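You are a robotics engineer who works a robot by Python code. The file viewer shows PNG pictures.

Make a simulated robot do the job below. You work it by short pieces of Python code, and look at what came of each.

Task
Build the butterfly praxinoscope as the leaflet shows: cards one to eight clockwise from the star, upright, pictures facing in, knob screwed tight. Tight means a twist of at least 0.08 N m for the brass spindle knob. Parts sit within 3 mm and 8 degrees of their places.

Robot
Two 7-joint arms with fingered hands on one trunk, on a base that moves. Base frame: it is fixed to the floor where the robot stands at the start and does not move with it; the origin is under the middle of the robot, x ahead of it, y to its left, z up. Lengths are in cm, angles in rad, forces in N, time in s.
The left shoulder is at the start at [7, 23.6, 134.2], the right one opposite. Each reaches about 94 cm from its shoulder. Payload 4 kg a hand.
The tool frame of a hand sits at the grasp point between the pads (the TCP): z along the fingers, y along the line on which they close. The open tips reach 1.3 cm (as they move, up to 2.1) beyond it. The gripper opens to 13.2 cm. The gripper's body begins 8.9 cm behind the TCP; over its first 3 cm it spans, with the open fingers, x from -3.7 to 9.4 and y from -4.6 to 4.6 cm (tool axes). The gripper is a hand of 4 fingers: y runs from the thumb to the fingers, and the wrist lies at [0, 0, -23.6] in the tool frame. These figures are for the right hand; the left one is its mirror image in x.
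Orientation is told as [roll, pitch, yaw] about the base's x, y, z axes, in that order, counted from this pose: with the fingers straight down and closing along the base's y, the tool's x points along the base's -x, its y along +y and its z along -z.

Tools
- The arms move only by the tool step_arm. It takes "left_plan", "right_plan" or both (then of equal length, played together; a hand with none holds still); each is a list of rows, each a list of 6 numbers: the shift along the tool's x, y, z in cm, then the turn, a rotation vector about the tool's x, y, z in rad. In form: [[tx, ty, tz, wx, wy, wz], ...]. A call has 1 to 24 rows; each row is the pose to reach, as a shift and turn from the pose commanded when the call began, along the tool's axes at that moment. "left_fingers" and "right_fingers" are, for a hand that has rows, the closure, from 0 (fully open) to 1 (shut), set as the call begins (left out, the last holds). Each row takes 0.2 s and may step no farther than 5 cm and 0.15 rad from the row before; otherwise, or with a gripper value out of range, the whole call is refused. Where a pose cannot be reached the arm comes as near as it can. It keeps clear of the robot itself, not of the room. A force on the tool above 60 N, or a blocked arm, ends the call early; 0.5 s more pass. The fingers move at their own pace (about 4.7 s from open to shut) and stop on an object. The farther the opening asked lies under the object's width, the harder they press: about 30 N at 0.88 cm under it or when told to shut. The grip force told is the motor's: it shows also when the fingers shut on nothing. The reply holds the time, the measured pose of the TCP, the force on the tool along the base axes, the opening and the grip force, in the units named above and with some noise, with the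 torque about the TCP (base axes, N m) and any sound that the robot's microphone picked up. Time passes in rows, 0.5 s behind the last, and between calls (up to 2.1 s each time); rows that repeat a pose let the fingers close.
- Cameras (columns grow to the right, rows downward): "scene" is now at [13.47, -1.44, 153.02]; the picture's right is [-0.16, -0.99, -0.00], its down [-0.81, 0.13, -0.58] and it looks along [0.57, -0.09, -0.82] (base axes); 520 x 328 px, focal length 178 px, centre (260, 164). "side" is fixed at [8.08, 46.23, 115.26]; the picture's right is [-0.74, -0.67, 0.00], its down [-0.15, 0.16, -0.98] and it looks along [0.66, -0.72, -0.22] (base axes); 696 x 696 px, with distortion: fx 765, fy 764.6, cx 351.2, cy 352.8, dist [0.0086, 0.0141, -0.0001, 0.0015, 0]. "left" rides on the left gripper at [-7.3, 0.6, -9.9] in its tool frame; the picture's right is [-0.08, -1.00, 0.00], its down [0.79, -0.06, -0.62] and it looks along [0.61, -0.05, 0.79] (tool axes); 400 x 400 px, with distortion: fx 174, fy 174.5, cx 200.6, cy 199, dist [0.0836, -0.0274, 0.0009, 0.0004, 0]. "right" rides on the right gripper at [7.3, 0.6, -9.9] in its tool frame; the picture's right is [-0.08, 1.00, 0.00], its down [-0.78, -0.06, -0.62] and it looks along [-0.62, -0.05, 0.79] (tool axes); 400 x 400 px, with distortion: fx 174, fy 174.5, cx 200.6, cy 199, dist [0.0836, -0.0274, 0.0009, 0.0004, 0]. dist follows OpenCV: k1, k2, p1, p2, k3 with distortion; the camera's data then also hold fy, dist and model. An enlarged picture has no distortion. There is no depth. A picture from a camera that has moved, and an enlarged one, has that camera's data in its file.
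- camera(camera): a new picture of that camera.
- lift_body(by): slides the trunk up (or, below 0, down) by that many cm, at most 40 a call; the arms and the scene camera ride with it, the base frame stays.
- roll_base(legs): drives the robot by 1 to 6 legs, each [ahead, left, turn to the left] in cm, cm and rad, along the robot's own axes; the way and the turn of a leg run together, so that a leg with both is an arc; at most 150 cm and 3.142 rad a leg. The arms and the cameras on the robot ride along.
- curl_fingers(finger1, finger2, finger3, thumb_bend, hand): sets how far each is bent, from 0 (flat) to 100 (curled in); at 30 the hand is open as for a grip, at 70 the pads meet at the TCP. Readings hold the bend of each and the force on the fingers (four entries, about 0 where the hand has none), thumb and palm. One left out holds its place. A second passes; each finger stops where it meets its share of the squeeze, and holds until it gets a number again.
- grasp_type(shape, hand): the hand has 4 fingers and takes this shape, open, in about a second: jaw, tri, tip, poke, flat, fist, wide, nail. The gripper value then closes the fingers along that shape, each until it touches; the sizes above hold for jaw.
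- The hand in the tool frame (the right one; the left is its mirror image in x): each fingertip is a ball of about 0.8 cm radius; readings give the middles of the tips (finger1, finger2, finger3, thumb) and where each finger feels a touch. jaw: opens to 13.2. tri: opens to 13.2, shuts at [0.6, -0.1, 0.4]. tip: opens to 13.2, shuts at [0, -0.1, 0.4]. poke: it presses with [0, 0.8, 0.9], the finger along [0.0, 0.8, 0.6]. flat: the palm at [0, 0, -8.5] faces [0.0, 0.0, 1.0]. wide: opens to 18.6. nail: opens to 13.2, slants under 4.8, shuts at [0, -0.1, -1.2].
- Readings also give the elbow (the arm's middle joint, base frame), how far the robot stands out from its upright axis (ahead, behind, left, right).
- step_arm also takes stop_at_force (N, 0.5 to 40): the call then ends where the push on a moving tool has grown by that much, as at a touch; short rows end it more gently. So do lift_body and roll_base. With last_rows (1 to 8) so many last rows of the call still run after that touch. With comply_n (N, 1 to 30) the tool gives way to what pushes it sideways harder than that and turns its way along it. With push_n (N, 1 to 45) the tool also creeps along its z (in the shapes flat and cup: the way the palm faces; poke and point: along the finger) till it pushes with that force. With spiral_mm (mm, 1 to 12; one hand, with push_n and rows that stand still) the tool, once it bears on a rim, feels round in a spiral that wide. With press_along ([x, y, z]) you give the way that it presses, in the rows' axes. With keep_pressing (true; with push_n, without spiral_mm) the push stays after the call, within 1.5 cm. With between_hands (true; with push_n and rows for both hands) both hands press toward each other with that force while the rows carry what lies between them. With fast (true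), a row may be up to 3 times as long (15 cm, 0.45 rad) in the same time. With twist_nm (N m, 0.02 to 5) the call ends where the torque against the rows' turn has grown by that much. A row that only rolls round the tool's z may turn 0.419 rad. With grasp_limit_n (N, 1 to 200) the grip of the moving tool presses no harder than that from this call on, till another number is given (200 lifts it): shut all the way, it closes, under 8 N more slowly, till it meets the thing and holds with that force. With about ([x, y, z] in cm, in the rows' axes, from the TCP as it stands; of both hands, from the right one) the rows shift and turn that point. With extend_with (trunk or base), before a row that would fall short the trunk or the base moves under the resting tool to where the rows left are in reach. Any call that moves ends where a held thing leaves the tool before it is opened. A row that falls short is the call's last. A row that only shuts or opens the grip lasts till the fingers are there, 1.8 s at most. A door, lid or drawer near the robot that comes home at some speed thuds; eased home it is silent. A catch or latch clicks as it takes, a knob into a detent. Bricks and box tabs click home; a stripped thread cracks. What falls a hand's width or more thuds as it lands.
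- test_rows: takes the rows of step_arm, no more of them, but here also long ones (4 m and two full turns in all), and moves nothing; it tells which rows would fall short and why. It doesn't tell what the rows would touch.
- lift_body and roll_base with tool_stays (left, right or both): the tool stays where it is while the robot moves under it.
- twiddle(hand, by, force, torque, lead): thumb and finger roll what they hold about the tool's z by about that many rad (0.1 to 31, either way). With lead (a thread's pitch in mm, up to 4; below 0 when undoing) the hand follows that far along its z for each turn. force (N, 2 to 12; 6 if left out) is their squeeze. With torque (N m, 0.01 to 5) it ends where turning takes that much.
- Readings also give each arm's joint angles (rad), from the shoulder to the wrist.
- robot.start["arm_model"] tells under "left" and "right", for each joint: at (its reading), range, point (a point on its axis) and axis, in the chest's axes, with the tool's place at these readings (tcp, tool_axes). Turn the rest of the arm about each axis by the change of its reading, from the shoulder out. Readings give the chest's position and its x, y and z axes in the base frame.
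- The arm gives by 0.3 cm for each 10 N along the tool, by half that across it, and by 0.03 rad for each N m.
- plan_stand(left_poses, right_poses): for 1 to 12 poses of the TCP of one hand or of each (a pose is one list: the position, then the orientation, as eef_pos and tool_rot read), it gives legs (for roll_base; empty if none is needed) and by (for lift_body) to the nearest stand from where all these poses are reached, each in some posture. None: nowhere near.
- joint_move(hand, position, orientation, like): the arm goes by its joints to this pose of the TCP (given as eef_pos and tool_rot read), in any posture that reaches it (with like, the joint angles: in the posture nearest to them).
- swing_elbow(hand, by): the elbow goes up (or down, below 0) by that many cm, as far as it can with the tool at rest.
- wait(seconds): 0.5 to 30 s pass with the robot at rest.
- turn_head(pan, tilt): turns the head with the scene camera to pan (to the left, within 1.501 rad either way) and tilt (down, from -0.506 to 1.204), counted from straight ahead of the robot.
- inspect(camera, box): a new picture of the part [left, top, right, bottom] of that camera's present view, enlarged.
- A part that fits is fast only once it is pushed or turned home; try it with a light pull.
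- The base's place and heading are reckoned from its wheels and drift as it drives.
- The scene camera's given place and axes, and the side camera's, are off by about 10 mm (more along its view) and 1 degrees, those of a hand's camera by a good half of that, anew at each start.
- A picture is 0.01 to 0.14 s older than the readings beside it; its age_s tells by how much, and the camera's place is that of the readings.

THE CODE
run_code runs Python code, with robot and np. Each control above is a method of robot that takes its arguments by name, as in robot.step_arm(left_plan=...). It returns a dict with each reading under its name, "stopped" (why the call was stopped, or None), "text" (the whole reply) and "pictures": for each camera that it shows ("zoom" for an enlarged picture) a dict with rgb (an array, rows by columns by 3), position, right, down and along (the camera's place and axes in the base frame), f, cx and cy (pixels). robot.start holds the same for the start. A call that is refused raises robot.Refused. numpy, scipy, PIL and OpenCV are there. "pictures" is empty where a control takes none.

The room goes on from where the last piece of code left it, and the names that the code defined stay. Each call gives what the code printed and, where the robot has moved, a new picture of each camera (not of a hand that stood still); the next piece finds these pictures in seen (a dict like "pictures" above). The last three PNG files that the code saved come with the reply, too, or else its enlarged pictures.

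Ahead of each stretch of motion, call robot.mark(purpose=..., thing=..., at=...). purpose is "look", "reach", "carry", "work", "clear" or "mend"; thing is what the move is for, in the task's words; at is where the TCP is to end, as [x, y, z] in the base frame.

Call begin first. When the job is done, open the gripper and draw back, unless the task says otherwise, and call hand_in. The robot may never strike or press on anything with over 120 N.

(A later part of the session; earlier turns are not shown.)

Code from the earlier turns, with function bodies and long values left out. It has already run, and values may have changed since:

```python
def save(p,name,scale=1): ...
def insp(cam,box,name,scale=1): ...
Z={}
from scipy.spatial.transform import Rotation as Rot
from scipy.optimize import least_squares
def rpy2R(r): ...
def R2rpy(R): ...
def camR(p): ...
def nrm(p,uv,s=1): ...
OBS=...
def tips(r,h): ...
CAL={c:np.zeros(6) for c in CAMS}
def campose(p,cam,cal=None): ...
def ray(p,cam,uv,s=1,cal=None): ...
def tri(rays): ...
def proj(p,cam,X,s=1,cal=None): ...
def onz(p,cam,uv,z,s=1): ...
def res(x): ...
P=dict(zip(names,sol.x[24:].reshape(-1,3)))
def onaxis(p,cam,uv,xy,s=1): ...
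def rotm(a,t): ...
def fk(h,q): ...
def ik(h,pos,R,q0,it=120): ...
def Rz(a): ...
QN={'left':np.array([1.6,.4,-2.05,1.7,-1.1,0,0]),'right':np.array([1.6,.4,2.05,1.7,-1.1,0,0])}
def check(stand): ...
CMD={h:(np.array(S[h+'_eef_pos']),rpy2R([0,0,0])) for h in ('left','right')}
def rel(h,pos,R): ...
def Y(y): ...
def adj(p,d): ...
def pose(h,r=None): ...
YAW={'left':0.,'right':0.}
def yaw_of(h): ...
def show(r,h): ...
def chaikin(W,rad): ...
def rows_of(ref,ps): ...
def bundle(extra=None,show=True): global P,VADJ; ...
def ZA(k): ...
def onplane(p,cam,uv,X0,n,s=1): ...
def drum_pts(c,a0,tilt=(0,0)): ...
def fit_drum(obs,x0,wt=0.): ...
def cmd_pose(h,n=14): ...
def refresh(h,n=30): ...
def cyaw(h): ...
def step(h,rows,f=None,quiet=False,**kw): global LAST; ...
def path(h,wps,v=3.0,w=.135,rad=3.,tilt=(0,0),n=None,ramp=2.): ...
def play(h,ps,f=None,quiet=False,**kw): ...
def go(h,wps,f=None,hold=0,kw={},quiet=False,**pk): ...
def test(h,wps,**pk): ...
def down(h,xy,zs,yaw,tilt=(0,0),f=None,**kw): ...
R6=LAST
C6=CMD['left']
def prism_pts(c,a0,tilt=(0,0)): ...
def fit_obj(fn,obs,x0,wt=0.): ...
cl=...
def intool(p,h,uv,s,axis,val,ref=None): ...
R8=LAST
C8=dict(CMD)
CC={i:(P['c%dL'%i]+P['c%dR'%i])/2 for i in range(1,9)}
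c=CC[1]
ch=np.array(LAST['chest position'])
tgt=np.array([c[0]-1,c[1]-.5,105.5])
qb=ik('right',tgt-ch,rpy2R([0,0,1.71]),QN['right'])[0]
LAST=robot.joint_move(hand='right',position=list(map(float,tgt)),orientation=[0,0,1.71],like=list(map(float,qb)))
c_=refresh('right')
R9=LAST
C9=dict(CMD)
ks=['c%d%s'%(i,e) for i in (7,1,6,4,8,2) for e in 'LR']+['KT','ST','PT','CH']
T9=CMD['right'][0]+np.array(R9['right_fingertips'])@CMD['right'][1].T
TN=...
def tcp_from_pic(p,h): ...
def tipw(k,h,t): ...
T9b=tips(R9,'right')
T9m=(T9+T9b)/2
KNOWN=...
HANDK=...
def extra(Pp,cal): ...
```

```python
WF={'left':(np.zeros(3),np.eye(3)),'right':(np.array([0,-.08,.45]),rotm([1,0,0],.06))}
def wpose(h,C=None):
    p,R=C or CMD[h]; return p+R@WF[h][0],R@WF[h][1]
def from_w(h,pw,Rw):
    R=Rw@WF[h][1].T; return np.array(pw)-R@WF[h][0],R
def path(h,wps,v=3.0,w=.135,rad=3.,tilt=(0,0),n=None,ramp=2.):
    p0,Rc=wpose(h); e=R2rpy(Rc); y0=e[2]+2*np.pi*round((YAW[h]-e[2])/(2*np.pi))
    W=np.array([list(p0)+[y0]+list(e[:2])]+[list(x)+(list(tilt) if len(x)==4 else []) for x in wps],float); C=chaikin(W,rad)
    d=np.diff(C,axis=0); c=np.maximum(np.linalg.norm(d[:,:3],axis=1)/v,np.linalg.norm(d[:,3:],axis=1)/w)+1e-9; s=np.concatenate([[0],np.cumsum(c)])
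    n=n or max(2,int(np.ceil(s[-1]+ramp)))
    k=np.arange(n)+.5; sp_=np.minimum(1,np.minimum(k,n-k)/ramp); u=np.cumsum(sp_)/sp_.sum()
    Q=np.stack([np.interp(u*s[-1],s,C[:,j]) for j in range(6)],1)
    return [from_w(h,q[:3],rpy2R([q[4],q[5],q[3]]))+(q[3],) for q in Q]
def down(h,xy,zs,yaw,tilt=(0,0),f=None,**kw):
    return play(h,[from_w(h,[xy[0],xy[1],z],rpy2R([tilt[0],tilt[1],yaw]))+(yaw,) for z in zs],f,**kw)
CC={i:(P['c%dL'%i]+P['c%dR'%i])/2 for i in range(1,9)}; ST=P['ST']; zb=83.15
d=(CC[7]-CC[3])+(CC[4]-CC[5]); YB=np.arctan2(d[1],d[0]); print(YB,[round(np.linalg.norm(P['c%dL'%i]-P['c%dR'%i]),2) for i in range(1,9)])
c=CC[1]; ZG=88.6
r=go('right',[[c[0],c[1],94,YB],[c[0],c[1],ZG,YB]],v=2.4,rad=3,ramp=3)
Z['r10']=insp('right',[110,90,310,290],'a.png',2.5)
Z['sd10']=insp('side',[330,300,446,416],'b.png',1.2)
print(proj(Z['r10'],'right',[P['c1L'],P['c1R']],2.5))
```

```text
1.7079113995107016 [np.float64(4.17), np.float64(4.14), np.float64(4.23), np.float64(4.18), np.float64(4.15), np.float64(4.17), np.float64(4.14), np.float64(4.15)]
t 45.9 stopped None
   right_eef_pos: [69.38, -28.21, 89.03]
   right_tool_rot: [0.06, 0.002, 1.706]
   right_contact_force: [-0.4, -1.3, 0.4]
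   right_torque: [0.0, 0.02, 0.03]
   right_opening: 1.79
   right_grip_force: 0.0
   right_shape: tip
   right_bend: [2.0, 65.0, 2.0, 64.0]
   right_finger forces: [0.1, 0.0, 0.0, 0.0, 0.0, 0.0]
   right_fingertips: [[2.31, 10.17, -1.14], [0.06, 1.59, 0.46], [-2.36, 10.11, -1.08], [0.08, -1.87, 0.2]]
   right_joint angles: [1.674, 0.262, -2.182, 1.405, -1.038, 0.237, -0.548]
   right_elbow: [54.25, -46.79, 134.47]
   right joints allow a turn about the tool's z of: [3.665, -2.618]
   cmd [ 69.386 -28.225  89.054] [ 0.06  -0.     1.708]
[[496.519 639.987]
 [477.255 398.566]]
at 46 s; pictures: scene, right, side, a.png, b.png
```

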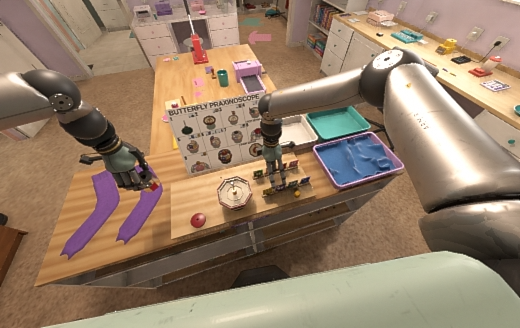

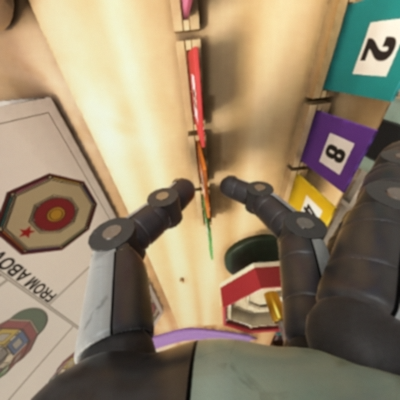

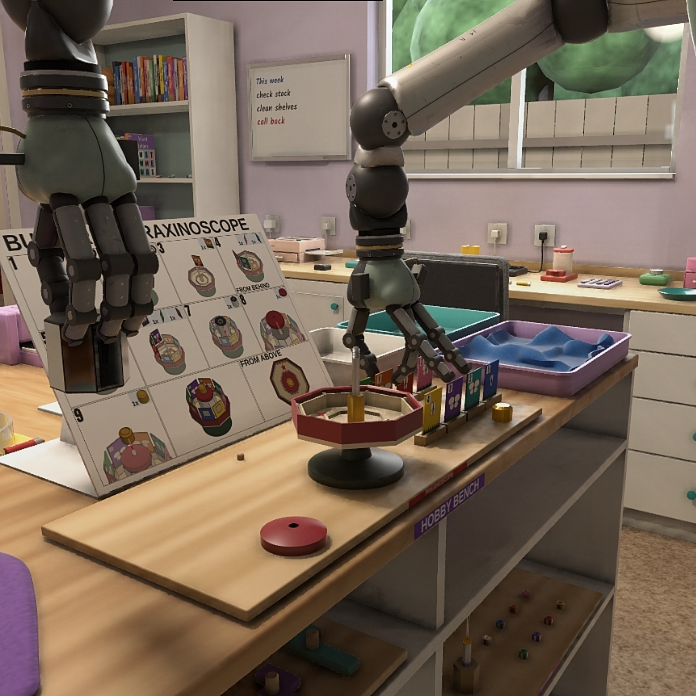

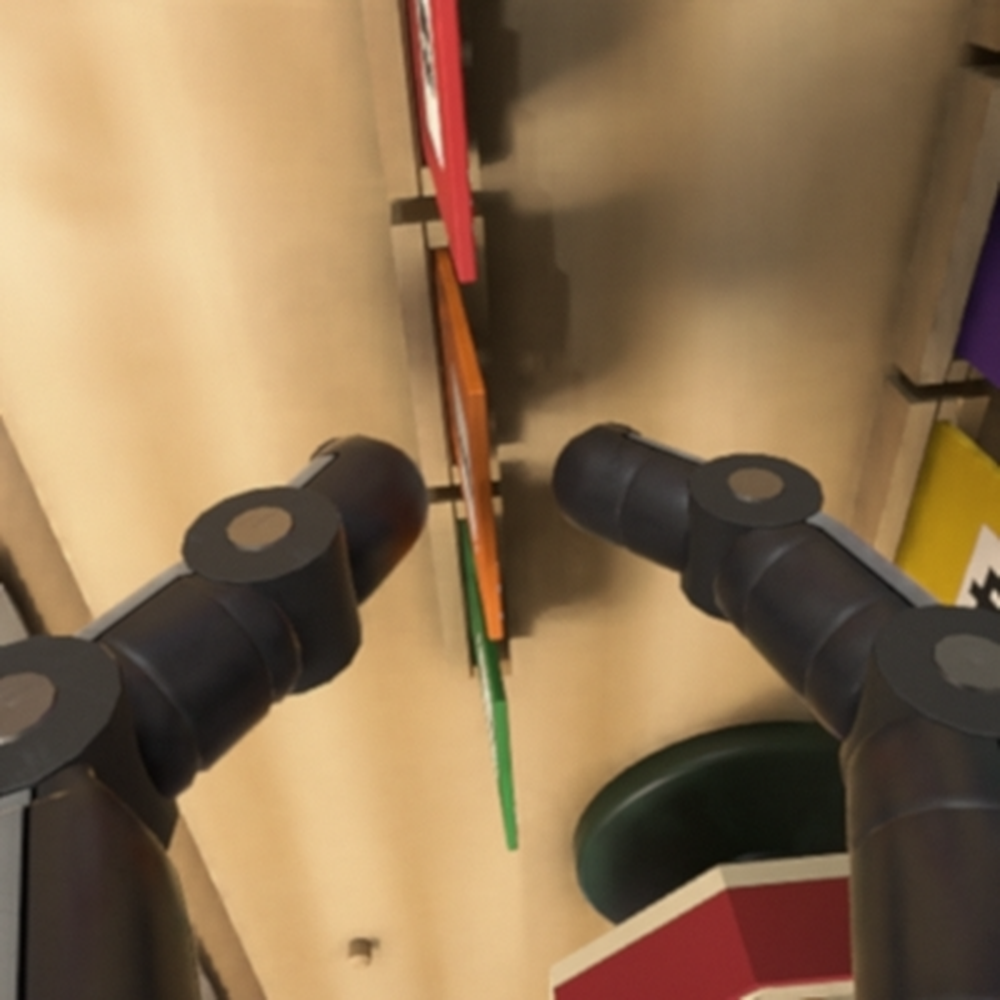

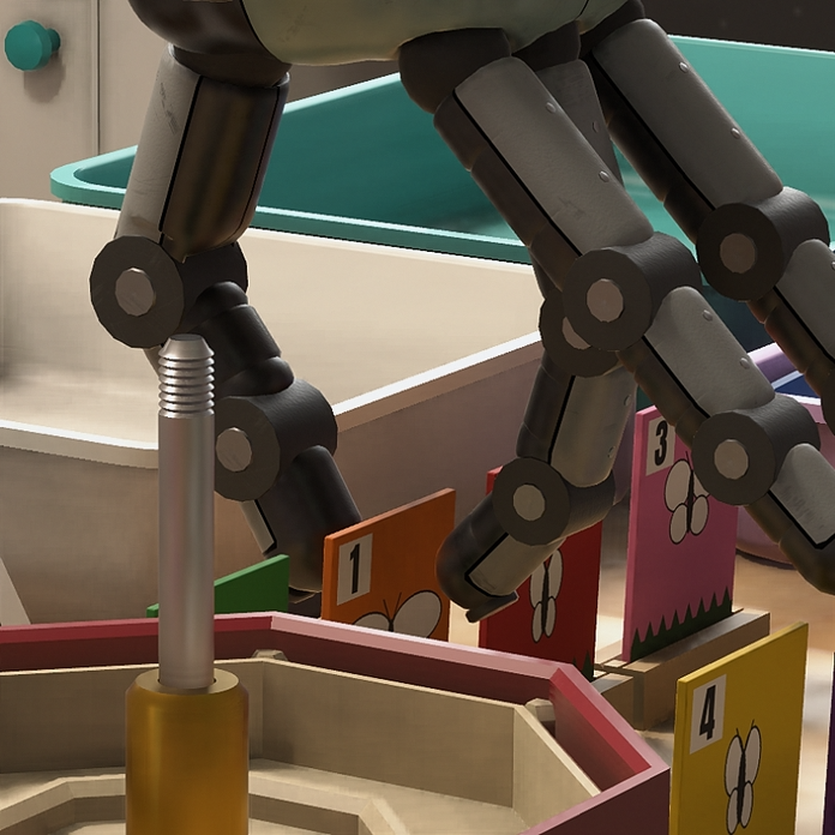

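```python
OBS['r10']=('right',2.5,dict(c1L=(496,638),c1R=(478,395),c6L=(467,282),c7L=(513,850),PT=(358,956)))
r=step('right',[np.zeros(6)],f=1.0,grasp_limit_n=10)
A0=0.135
def slot(i,a0=None):
    a=(A0 if a0 is None else a0)-(i-1)*np.pi/4
    return np.array([ST[0]+5.96*np.cos(a),ST[1]+5.96*np.sin(a)]),a
s1,a=slot(1); y1=a+np.pi/2
if r['right_finger forces'][1]>3:
    robot.mark(purpose='carry',thing='card one',at=[float(s1[0]),float(s1[1]),94.4])
    r=go('right',[[c[0],c[1],98.2,YB],[s1[0],s1[1]-1,98.2,y1],[s1[0],s1[1],96.7,y1]],v=2.4,rad=4,ramp=3)
    Z['r11']=insp('right',[140,110,280,250],'a.png',2.5)
    Z['sd11']=insp('side',[275,320,391,436],'b.png',1.5)
    Z['l11']=insp('left',[145,215,235,305],'c.png',2.5)
```

```text
t 47.2 stopped None
   right_eef_pos: [69.39, -28.19, 89.08]
   right_tool_rot: [0.06, 0.002, 1.706]
   right_contact_force: [-0.2, -0.2, 0.1]
   right_mean force: [0.19, -0.11, 0.24]
   right_torque: [-0.01, 0.05, 0.0]
   right_opening: 0.0
   right_grip_force: 10.0
   right_shape: tip
   right_bend: [4.0, 71.0, 4.0, 70.0]
   right_finger forces: [0.1, 4.7, 0.0, 0.0, 4.7, 0.0]
   right_fingertips: [[2.33, 9.95, -0.96], [-0.04, 0.47, 0.47], [-2.25, 9.89, -0.97], [0.01, -1.01, 0.42]]
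   right_touch: [-, [-0.02, -0.1, 0.52], -, [-0.02, -0.43, 0.48]]
   right_joint angles: [1.676, 0.262, -2.182, 1.405, -1.038, 0.237, -0.546]
   right_elbow: [54.25, -46.79, 134.47]
   right joints allow a turn about the tool's z of: [3.665, -2.618]
   cmd [ 69.386 -28.225  89.054] [ 0.06  -0.     1.708]
t 50.5 stopped None
   right_eef_pos: [65.78, -11.18, 97.2]
   right_tool_rot: [0.06, 0.002, 1.706]
   right_contact_force: [-0.4, 0.4, -0.3]
   right_torque: [0.0, -0.02, -0.05]
   right_opening: 0.0
   right_grip_force: 9.8
   right_shape: tip
   right_bend: [18.0, 71.0, 18.0, 69.0]
   right_finger forces: [0.0, 9.4, 0.0, 0.0, 9.3, 0.0]
   right_fingertips: [[2.35, 8.62, -0.01], [-0.04, 0.47, 0.47], [-2.26, 8.51, -0.02], [0.0, -0.86, 0.35]]
   right_touch: [-, [0.01, -0.17, 0.37], -, [0.0, -0.29, 0.37]]
   right_joint angles: [1.761, -0.068, -2.016, 1.319, -1.187, 0.347, -0.307]
   right_elbow: [54.1, -35.14, 137.87]
   right joints allow a turn about the tool's z of: [3.316, -3.142]
   cmd [ 65.778 -11.218  97.154] [0.06  0.    1.706]
at 51 s; pictures: scene, right, side, a.png, b.png, c.png
```

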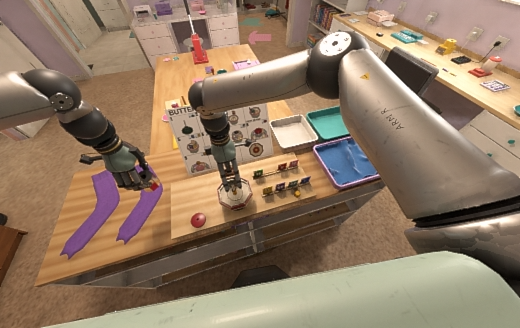

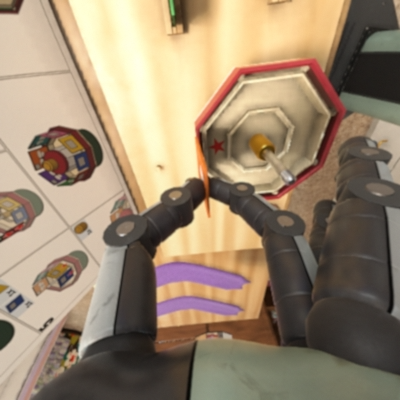

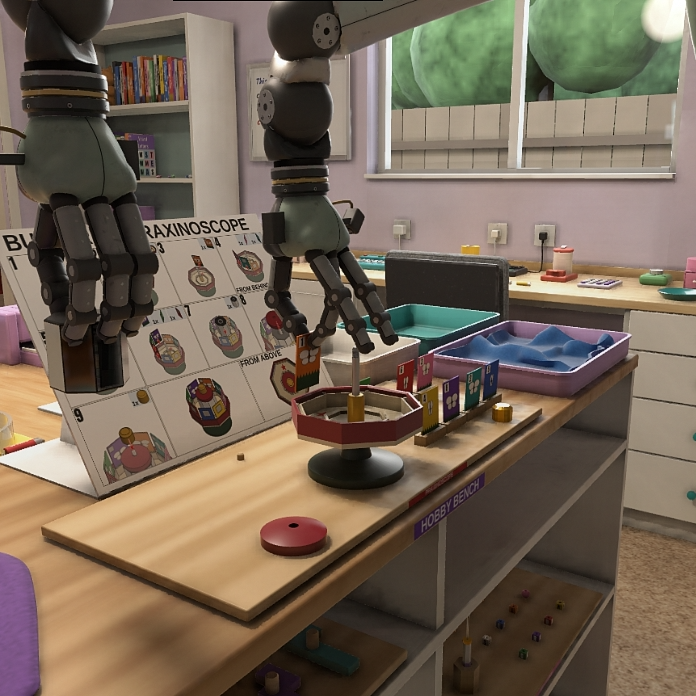

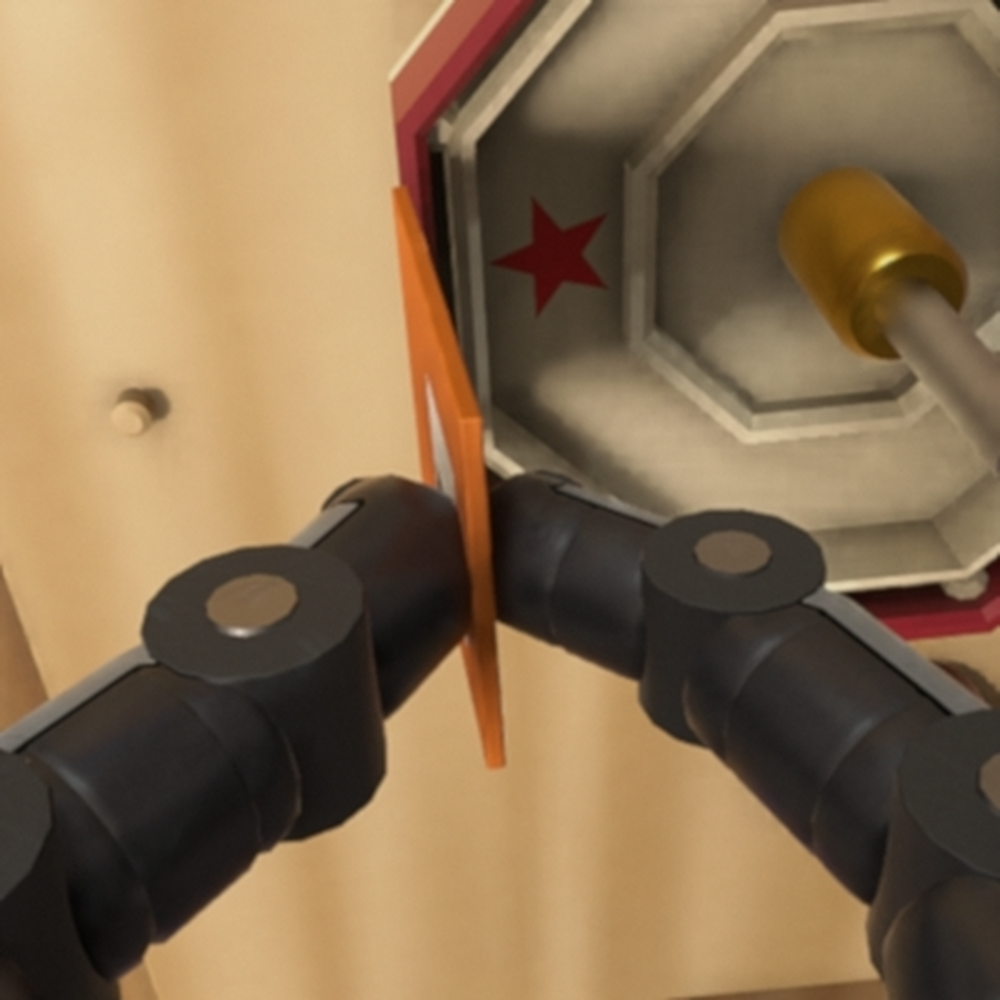

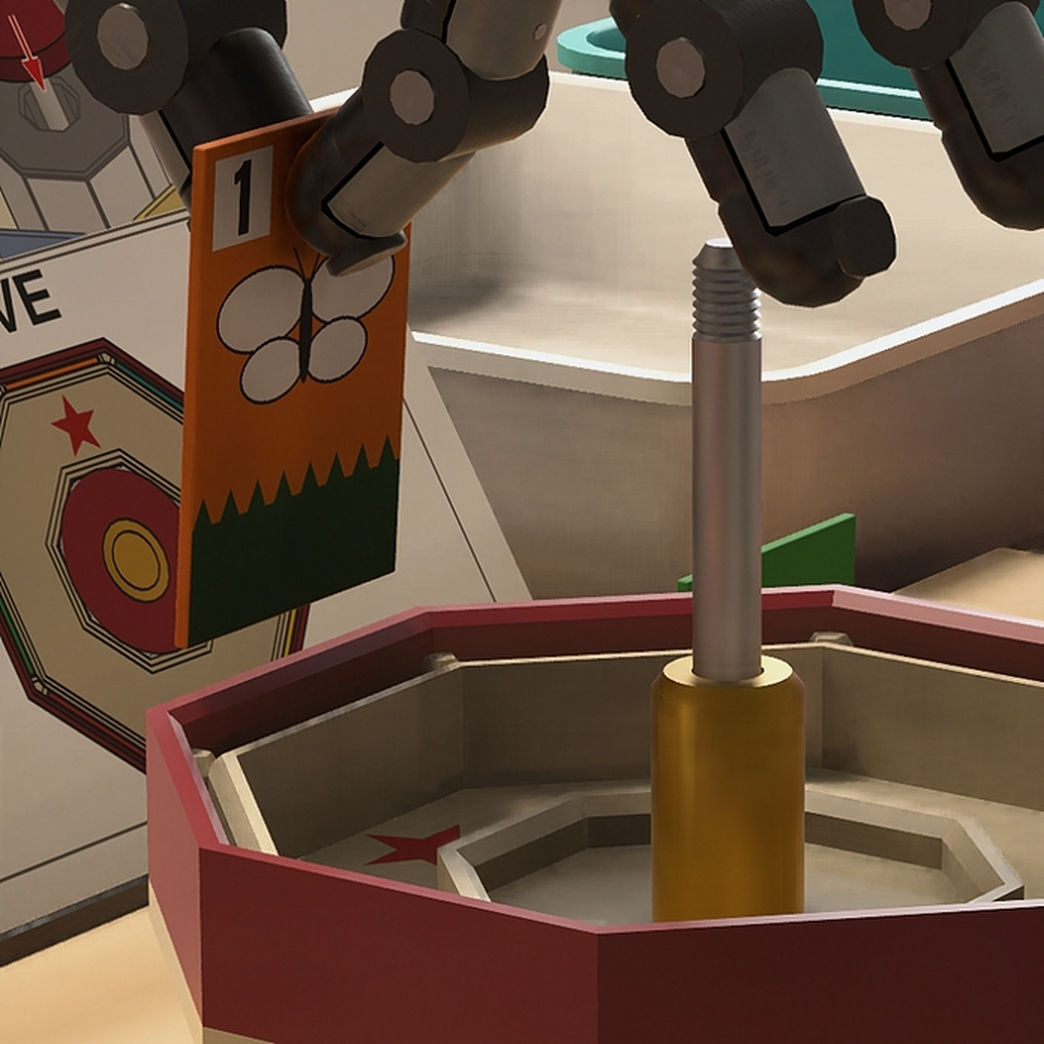

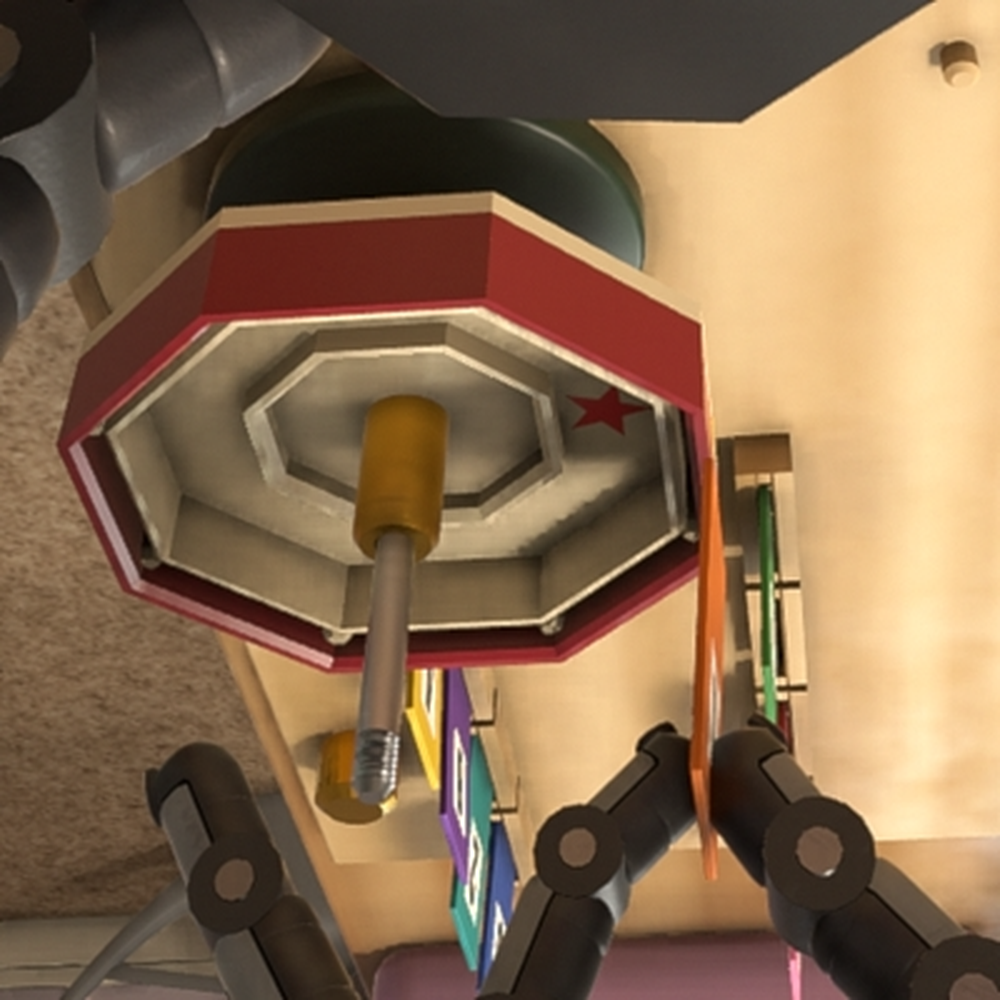

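```python
def drum_pts(c,a0,tilt=(0,0)):
    R=Rot.from_rotvec([tilt[0],tilt[1],0]).as_matrix(); d={}; k=1/np.cos(np.pi/8)
    for i in range(8):
        a=a0+np.pi/8-(i-3)*np.pi/4; e=np.array([np.cos(a),np.sin(a),0]); z=np.array([0,0,1.])
        d['V%d'%i]=7.055*e+2.68*z; d['B%d'%i]=7.055*e+.57*z; d['I%d'%i]=5.48*k*e+2.19*z; d['Q%d'%i]=3.234*k*e+1.19*z; d['U%d'%i]=7.055*e
    d['HT']=np.array([0,0,3.59])
    return {n:np.array(c)+R@v for n,v in d.items()}
HC=6.1; WC=4.17
def card_pts(c,rv,a,H):
    """c: middle of the bottom edge; a: outward direction of the slot; L: the end with the number"""
    R=Rz(a)@Rot.from_rotvec(rv).as_matrix(); d={}
    for n,y,z in (('BL',1,0),('BR',-1,0),('TL',1,1),('TR',-1,1)):
        for s,x in (('',0),('f',-.12),('b',.12)): d[n+s]=c+R@np.array([x,y*WC/2,z*H])
    return d,R
DR=np.array([ST[0],ST[1],88.16,A0,0,0])
def fit_card(i,obs,freeH=False,held=True):
    global DR,A0
    _,a=slot(i); pw,Rw=wpose('right'); c0=pw-[0,0,HC-.85] if held else np.array([*slot(i)[0],88.76])
    nv=len(obs)
    def f(x):
        D=drum_pts(x[:3],x[3],x[4:6]); D.update(card_pts(x[6:9],x[9:12],a,x[12])[0]); D.update(PT=P['PT'],ST=P['ST'])
        r=[]
        for j,(p,c,s,d) in enumerate(obs):
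            q=adj(p,x[13+6*j:19+6*j]); r+=[(proj(q,c,D[n],s)-uv)/1.7 for n,uv in d.items()]
        for j,(p,c,s,d) in enumerate(obs): r.append(x[13+6*j:19+6*j]/([.005]*3+[.0001]*3 if c=='side' else [.15]*3+[.004]*3))
        r+=[(x[:3]-[ST[0],ST[1],88.16])/.05,x[4:6]/.005,[(x[12]-HC)/(1 if freeH else .01)],(x[6:9]-c0)/1.,x[9:12]/.1]
        return np.concatenate(r)
    so=least_squares(f,np.concatenate([DR,c0,[0,0,0,HC],np.zeros(6*nv)]),x_scale='jac'); x=so.x
    sd=np.sqrt(np.diag(np.linalg.inv(so.jac.T@so.jac))); k=0
    for p,c,s,d in obs:
        for n in d:
            e=so.fun[k:k+2]*1.7; k+=2
            if np.abs(e).max()>3.5: print('  residual',c,n,e)
    DR=x[:6].copy(); A0=x[3]; D=drum_pts(x[:3],x[3],x[4:6]); a2=A0-(i-1)*np.pi/4
    sc=x[:3]+Rot.from_rotvec([x[4],x[5],0]).as_matrix()@np.array([5.96*np.cos(a2),5.96*np.sin(a2),1.8])
    Rc=card_pts(x[6:9],x[9:12],a,x[12])[1]
    print('drum',DR,'H',round(x[12],3))
    print('bottom - slot (out, along, z):',Rz(a2).T@(x[6:9]-[sc[0],sc[1],x[2]+.6]),'sd',sd[6:9])
    print('turn (in-plane, lean, yaw):',Rot.from_matrix(Rz(a2).T@Rc).as_rotvec(),'sd',sd[9:12])
    p,R=CMD['right']
    out=dict(slot=sc,a=a2,floor=x[2]+.6,c=x[6:9],Rc=Rc,H=x[12])
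    if held:
        out['wf']=(R.T@(x[6:9]+Rc[:,2]*(x[12]-.85)-p),R.T@Rc@Y(np.pi/2))
        print('in hand',out['wf'][0],Rot.from_matrix(out['wf'][1]).as_rotvec())
    return out
o=[(Z['r11'],'right',2.5,dict(TR=(472,418),TL=(496,767),BR=(399,189),V4=(395,124),I4=(473,143),Q4=(626,163),Q3=(630,347),Q2=(742,444),Q5=(775,12),PT=(131,416))),
(Z['sd11'],'side',1.5,dict(TL=(199,145),BL=(180,647),BRf=(395,571),V3=(146,711),V2=(199,848),V1=(597,934),V4=(421,607),V5=(835,584),I4=(460,667),I5=(821,648))),
(Z['l11'],'left',2.5,dict(BL=(712,459),TL=(698,768),TR=(711,878),V1=(203,316),V2=(488,301),V5=(565,661),V6=(331,672),V7=(126,592),V0=(57,444),B1=(218,228),B2=(492,213),ST=(373,793),PT=(961,74)))]
F=fit_card(1,o,freeH=True)
```

```text
residual right Q4 [4.33  6.978]
  residual right Q2 [-0.494 -3.666]
  residual side V4 [-5.389  0.502]
drum [ 59.901 -11.99   88.151   0.136   0.001  -0.001] H 6.155
bottom - slot (out, along, z): [ 0.565 -0.043  2.72 ] sd [0.023 0.024 0.018]
turn (in-plane, lean, yaw): [ 0.003 -0.073 -0.004] sd [0.003 0.003 0.004]
in hand [ 0.028 -0.233  0.378] [ 0.133 -0.003  0.003]
at 51 s; pictures: none, as the robot has not moved
```

```python
HC=6.155
def insert(i,F,yaw_hint):
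    WF['right']=F['wf']; y=F['a']+np.pi/2; y+=2*np.pi*round((yaw_hint-y)/(2*np.pi))
    z0=wpose('right')[0][2]; zf=F['floor']+HC-.85; xy=F['slot'][:2]
    z1=max(zf+2.45,z0-.25)
    ps=path('right',[[xy[0],xy[1],z1,y]],n=2)
    ps+=[from_w('right',[xy[0],xy[1],zf+dz],Y(y))+(y,) for dz in (2.25,1.95,1.6,1.2,.8,.45,.2,.05,-.04)]
    return play('right',ps,stop_at_force=3.5)
r=insert(1,F,1.7)
Z['r12']=insp('right',[110,90,330,310],'a.png',2)
Z['sd12']=insp('side',[275,320,435,480],'b.png',1.5)
```

```text
t 52.9 stopped None
   right_eef_pos: [65.52, -11.17, 94.38]
   right_tool_rot: [0.134, 0.005, 1.708]
   right_contact_force: [0.5, 0.8, 0.2]
   right_torque: [0.02, -0.01, -0.03]
   right_opening: 0.0
   right_grip_force: 10.1
   right_shape: tip
   right_bend: [18.0, 71.0, 18.0, 69.0]
   right_finger forces: [0.1, 9.4, 0.1, 0.0, 9.3, 0.0]
   right_fingertips: [[2.35, 8.62, -0.01], [-0.04, 0.47, 0.47], [-2.26, 8.51, -0.02], [0.0, -0.86, 0.35]]
   right_touch: [-, [0.0, -0.1, 0.42], -, [0.01, -0.35, 0.4]]
   right_joint angles: [1.702, -0.126, -2.065, 1.185, -1.192, 0.428, -0.382]
   right_elbow: [54.03, -33.15, 135.97]
   right joints allow a turn about the tool's z of: [3.491, -2.967]
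   cmd [ 65.621 -11.18   94.422] [0.133 0.003 1.71 ]
at 53 s; pictures: scene, right, side, a.png, b.png
```

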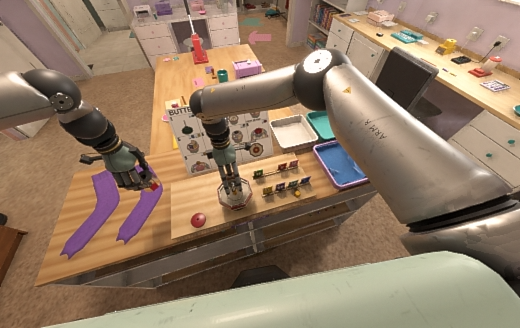

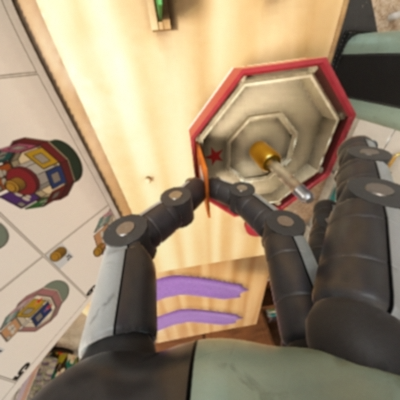

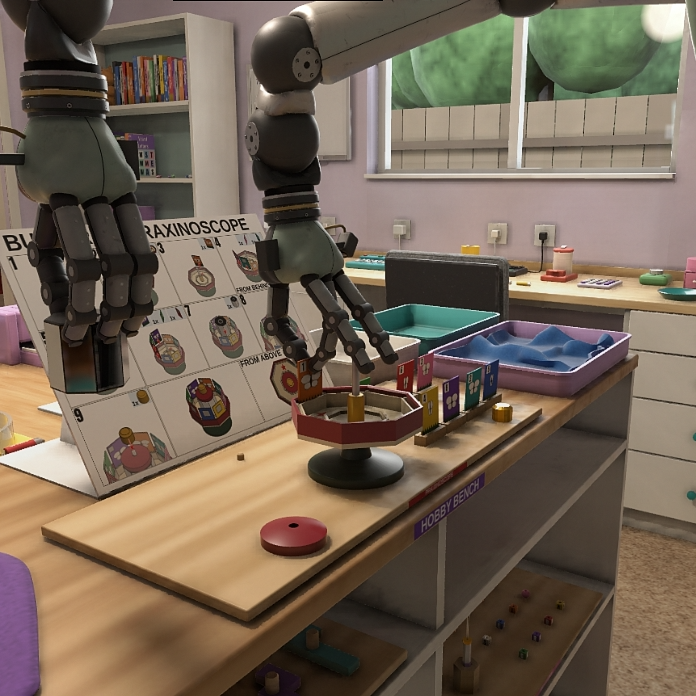

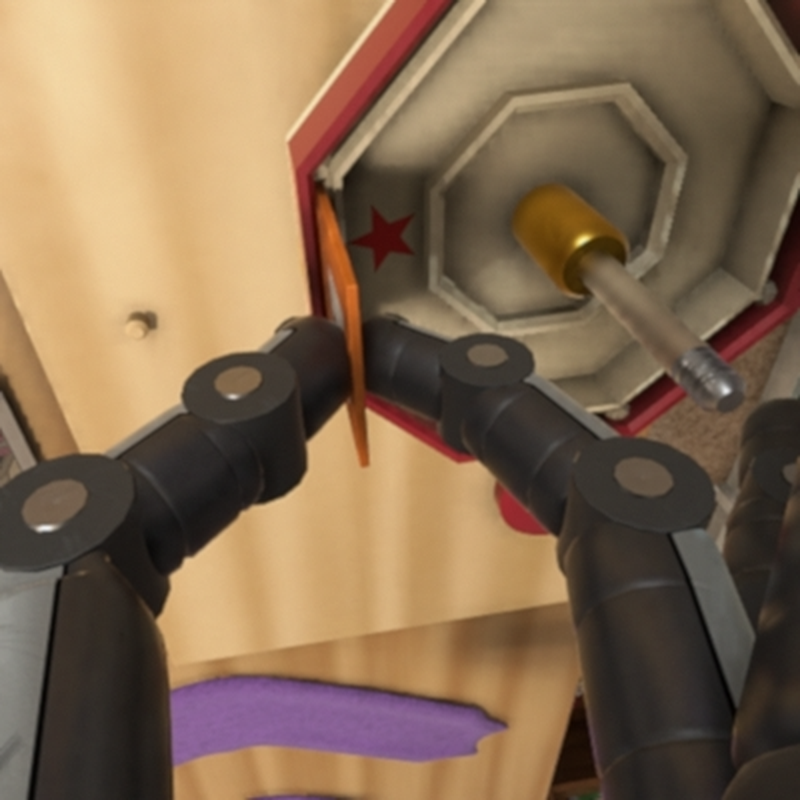

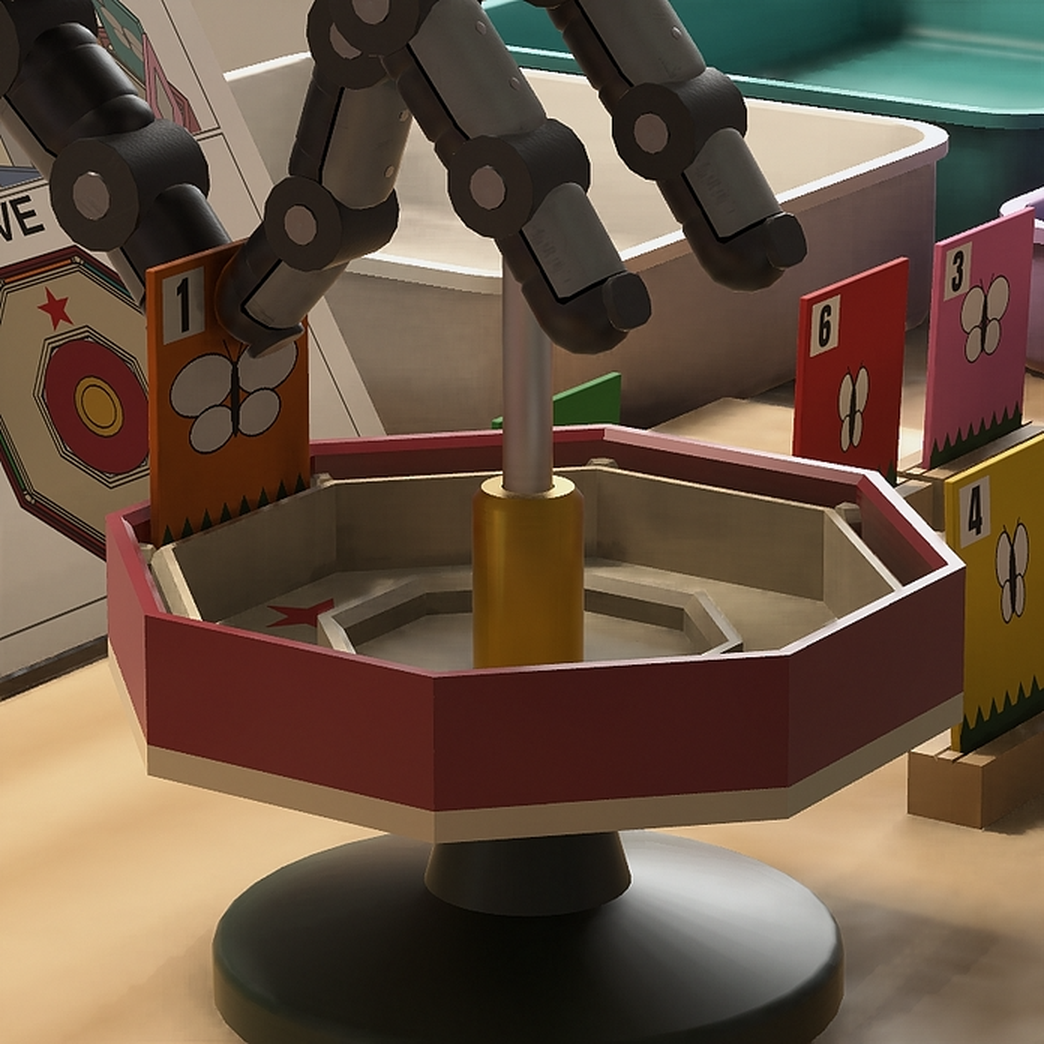

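```python
NM={1:'one',2:'two',3:'three',4:'four',5:'five',6:'six',7:'seven',8:'eight'}
print('top z',onaxis(Z['sd12'],'side',(152,268),card_pts(np.array([*slot(1)[0],88.75]),np.zeros(3),A0,HC)[0]['TL'],1.5))
WFS=[WF['right']]
def release(i):
    robot.mark(purpose='clear',thing='card '+NM[i],at=list(map(float,CMD['right'][0])))
    return step('right',[np.zeros(6)],f=0.87,quiet=True)
def flow(h,wps,**pk):
    kw={}
    if len(path(h,wps,**pk))>24:
        kw=dict(fast=True); pk=dict(pk); pk['w']=.15
        while len(path(h,wps,**pk))>24: pk['w']+=.01
        print('fast, w',pk['w'])
    return go(h,wps,kw=kw,**pk)
def reach(i,yaw=None):
    yaw=YB if yaw is None else yaw; c=CC[i]
    WF['right']=(np.mean([w[0] for w in WFS],0)*[0,1,1],rotm([1,0,0],np.mean([Rot.from_matrix(w[1]).as_rotvec()[0] for w in WFS])))
    p=wpose('right')[0]; y0=YAW['right']
    robot.mark(purpose='reach',thing='card '+NM[i],at=list(map(float,from_w('right',[c[0],c[1],ZG],Y(yaw))[0])))
    r=flow('right',[[p[0],p[1],100,y0],[c[0],c[1],96,yaw],[c[0],c[1],ZG,yaw]],v=2.6,rad=[3,3.5],ramp=2.5,w=.14)
    Z['rg']=insp('right',[110,90,310,290],'a.png',2)
    print(proj(Z['rg'],'right',[P['c%dL'%i],P['c%dR'%i]],2))
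    return r
release(1); r=reach(2)
Z['sd13']=insp('side',[275,320,435,480],'b.png',1.5)
```

```text
top z (0.007531582045795733, 94.94613325272297)
t 58.4 stopped None
   right_eef_pos: [60.69, -36.4, 88.92]
   right_tool_rot: [0.135, 0.001, 1.707]
   right_contact_force: [-0.3, 0.3, 0.5]
   right_torque: [0.0, 0.02, 0.0]
   right_opening: 1.92
   right_grip_force: 0.0
   right_shape: tip
   right_bend: [2.0, 65.0, 1.0, 64.0]
   right_finger forces: [0.0, 0.1, 0.1, 0.0, 0.0, 0.0]
   right_fingertips: [[2.27, 10.21, -1.22], [0.02, 1.76, 0.54], [-2.3, 10.36, -1.29], [-0.01, -1.79, 0.27]]
   right_joint angles: [1.703, 0.545, -2.185, 1.747, -1.084, 0.133, -0.539]
   right_elbow: [51.31, -56.03, 135.23]
   right joints allow a turn about the tool's z of: [3.665, -2.618]
   cmd [ 60.792 -36.289  89.006] [0.133 0.    1.708]
[[391.745 511.849]
 [375.95  320.233]]
at 58 s; pictures: scene, right, side, a.png, b.png
```

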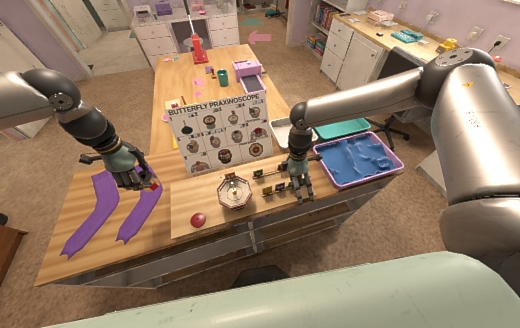

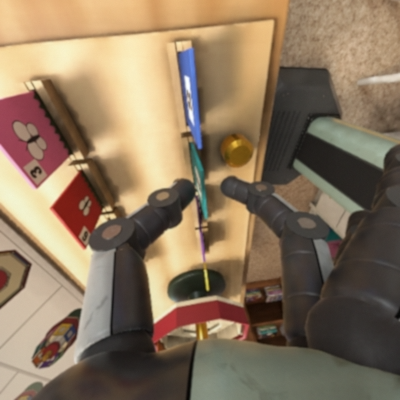

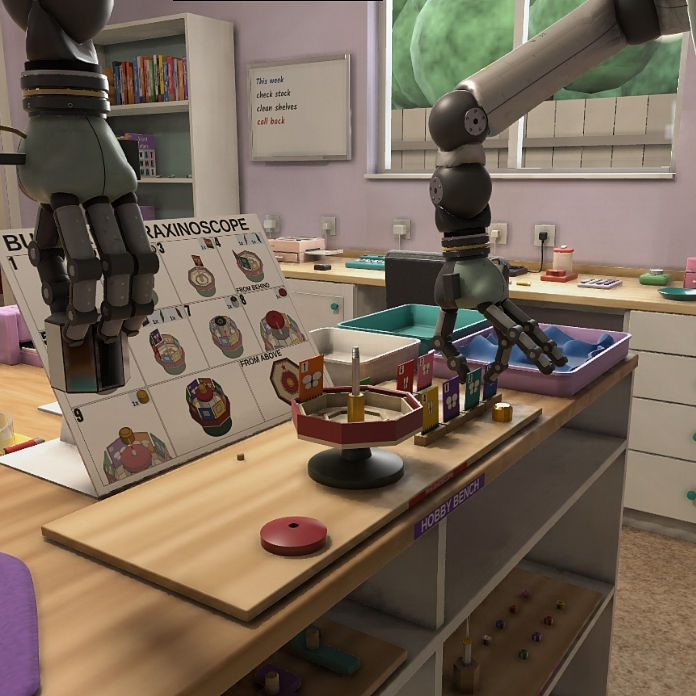

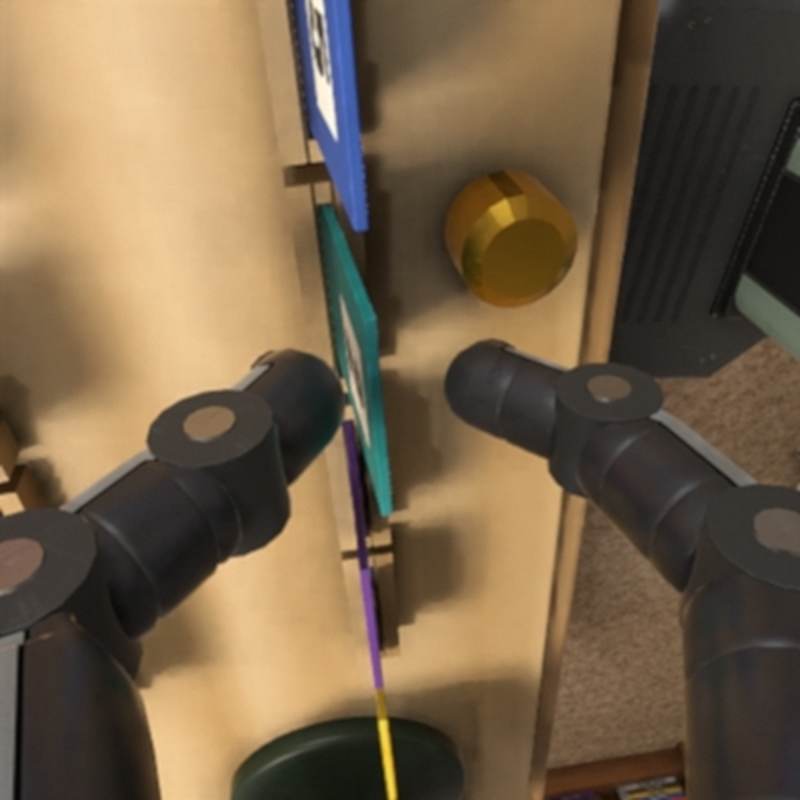

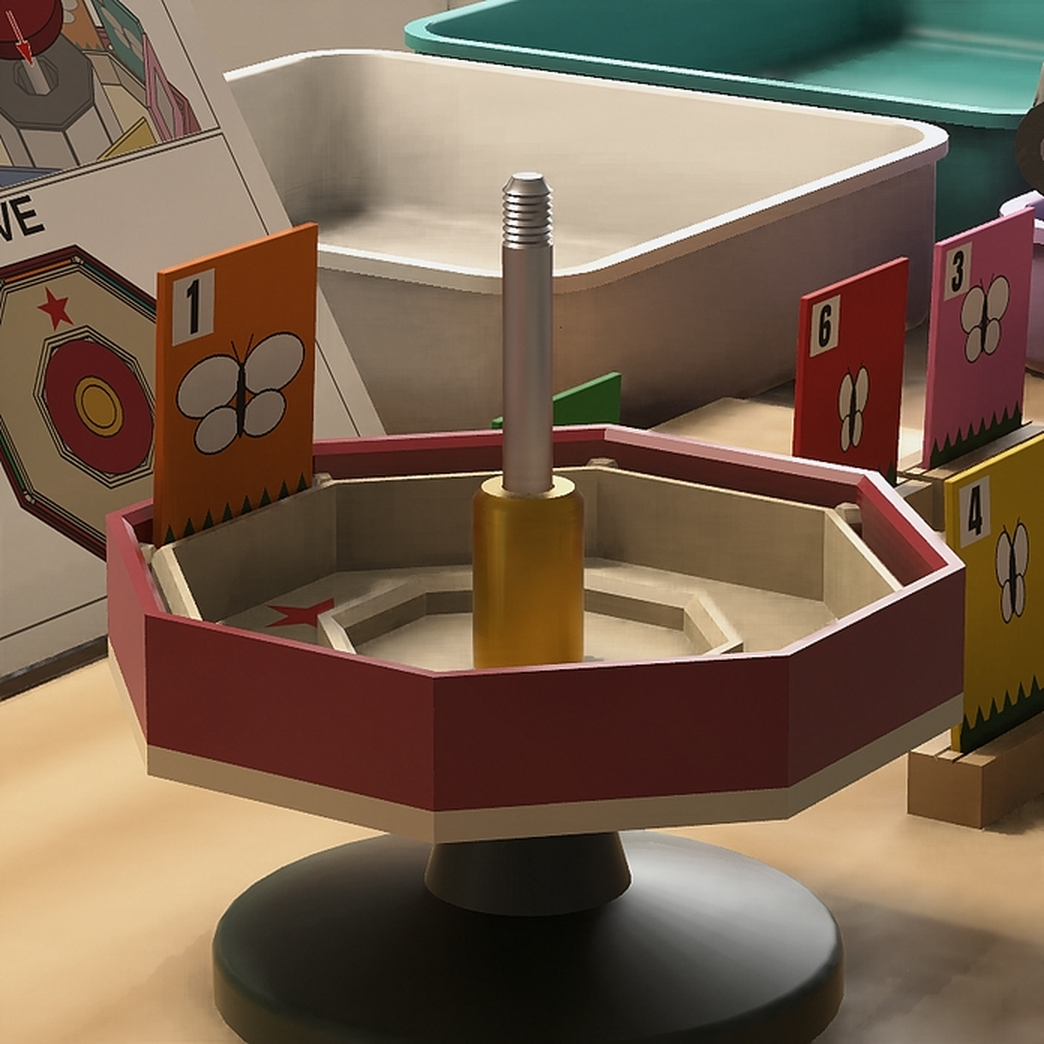

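```python
def box_for(cam,pts,size):
    p=robot.camera(camera=cam)['pictures'][cam]; uv=proj(p,cam,np.array(pts)); m=(uv.min(0)+uv.max(0))/2
    return [int(m[0]-size/2),int(m[1]-size/2),int(m[0]-size/2)+size,int(m[1]-size/2)+size]
def look(i):
    s,a=slot(i); pw=wpose('right')[0]
    D=drum_pts(DR[:3],DR[3],DR[4:6]); Cd=card_pts(pw-[0,0,HC-.85],np.zeros(3),a,HC)[0]
    Z['rh']=insp('right',[150,70,330,250],'a.png',2.5)
    Z['sh']=insp('side',[283,315,429,461],'b.png',1.5)
    Z['lh']=insp('left',[135,212,225,302],'c.png',2.5)
    for k,c,s_ in (('rh','right',2.5),('sh','side',1.5),('lh','left',2.5)):
        print(k,{n:tuple(np.round(proj(Z[k],c,X,s_)).astype(int).tolist()) for n,X in {**{n:Cd[n] for n in('TL','TR','BL','BR')},**{n:D[n] for n in D if n[0]=='V'}}.items()})
def carry(i,yaw):
    r=step('right',[np.zeros(6)],f=1.0,grasp_limit_n=10,quiet=True); print(r['right_finger forces'],r['right_fingertips'],r.get('right_touch'))
    c=wpose('right')[0]; s,a=slot(i); y=a+np.pi/2; y+=2*np.pi*round((yaw-y)/(2*np.pi))
    robot.mark(purpose='carry',thing='card '+NM[i],at=list(map(float,from_w('right',[s[0],s[1],94.05],Y(y))[0])))
    r=flow('right',[[c[0],c[1],99.5,YAW['right']],[s[0],s[1],103,y],[s[0],s[1],96.7,y]],v=2.6,rad=[4,3],ramp=2.5,w=.14)
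    look(i); return r
r=carry(2,0.9)
```

```text
[0.1, 6.6, 0.1, 0.0, 6.7, 0.0] [[2.28, 9.83, -0.82], [0.03, 0.58, 0.39], [-2.35, 9.9, -0.93], [-0.02, -0.94, 0.27]] [None, [0.02, -0.01, 0.26], None, [-0.03, -0.32, 0.4]]
t 63.7 stopped None
   right_eef_pos: [64.61, -15.49, 97.11]
   right_tool_rot: [0.136, 0.0, 0.918]
   right_contact_force: [1.4, 0.2, 0.2]
   right_torque: [0.0, 0.01, 0.03]
   right_opening: 0.13
   right_grip_force: 9.9
   right_shape: tip
   right_bend: [27.0, 71.0, 26.0, 69.0]
   right_finger forces: [0.1, 7.4, 0.1, 0.1, 7.4, 0.0]
   right_fingertips: [[2.4, 7.71, 0.41], [0.03, 0.58, 0.39], [-2.38, 7.86, 0.23], [-0.08, -0.88, 0.23]]
   right_touch: [-, [0.0, 0.05, 0.28], -, [0.02, -0.2, 0.37]]
   right_joint angles: [1.735, 0.141, -1.96, 1.489, -1.159, 0.311, 0.443]
   right_elbow: [54.5, -42.58, 137.3]
   right joints allow a turn about the tool's z of: [2.618, -3.84]
   cmd [ 64.527 -15.508  97.106] [ 0.133 -0.     0.921]
rh {'TL': (334, 809), 'TR': (313, 536), 'BL': (279, 581), 'BR': (255, 355), 'V0': (995, 209), 'V1': (899, 506), 'V2': (683, 687), 'V3': (443, 723), 'V4': (251, 598), 'V5': (214, 309), 'V6': (454, -14), 'V7': (832, -56)}
sh {'TL': (313, 105), 'TR': (578, 95), 'BL': (317, 490), 'BR': (578, 477), 'V0': (807, 753), 'V1': (418, 777), 'V2': (102, 708), 'V3': (59, 599), 'V4': (273, 518), 'V5': (608, 500), 'V6': (903, 553), 'V7': (1000, 656)}
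lh {'TL': (805, 927), 'TR': (667, 999), 'BL': (797, 625), 'BR': (674, 703), 'V0': (171, 481), 'V1': (315, 351), 'V2': (600, 335), 'V3': (817, 447), 'V4': (833, 597), 'V5': (676, 697), 'V6': (442, 708), 'V7': (237, 626)}
at 64 s; pictures: scene, right, side, a.png, b.png, c.png
```

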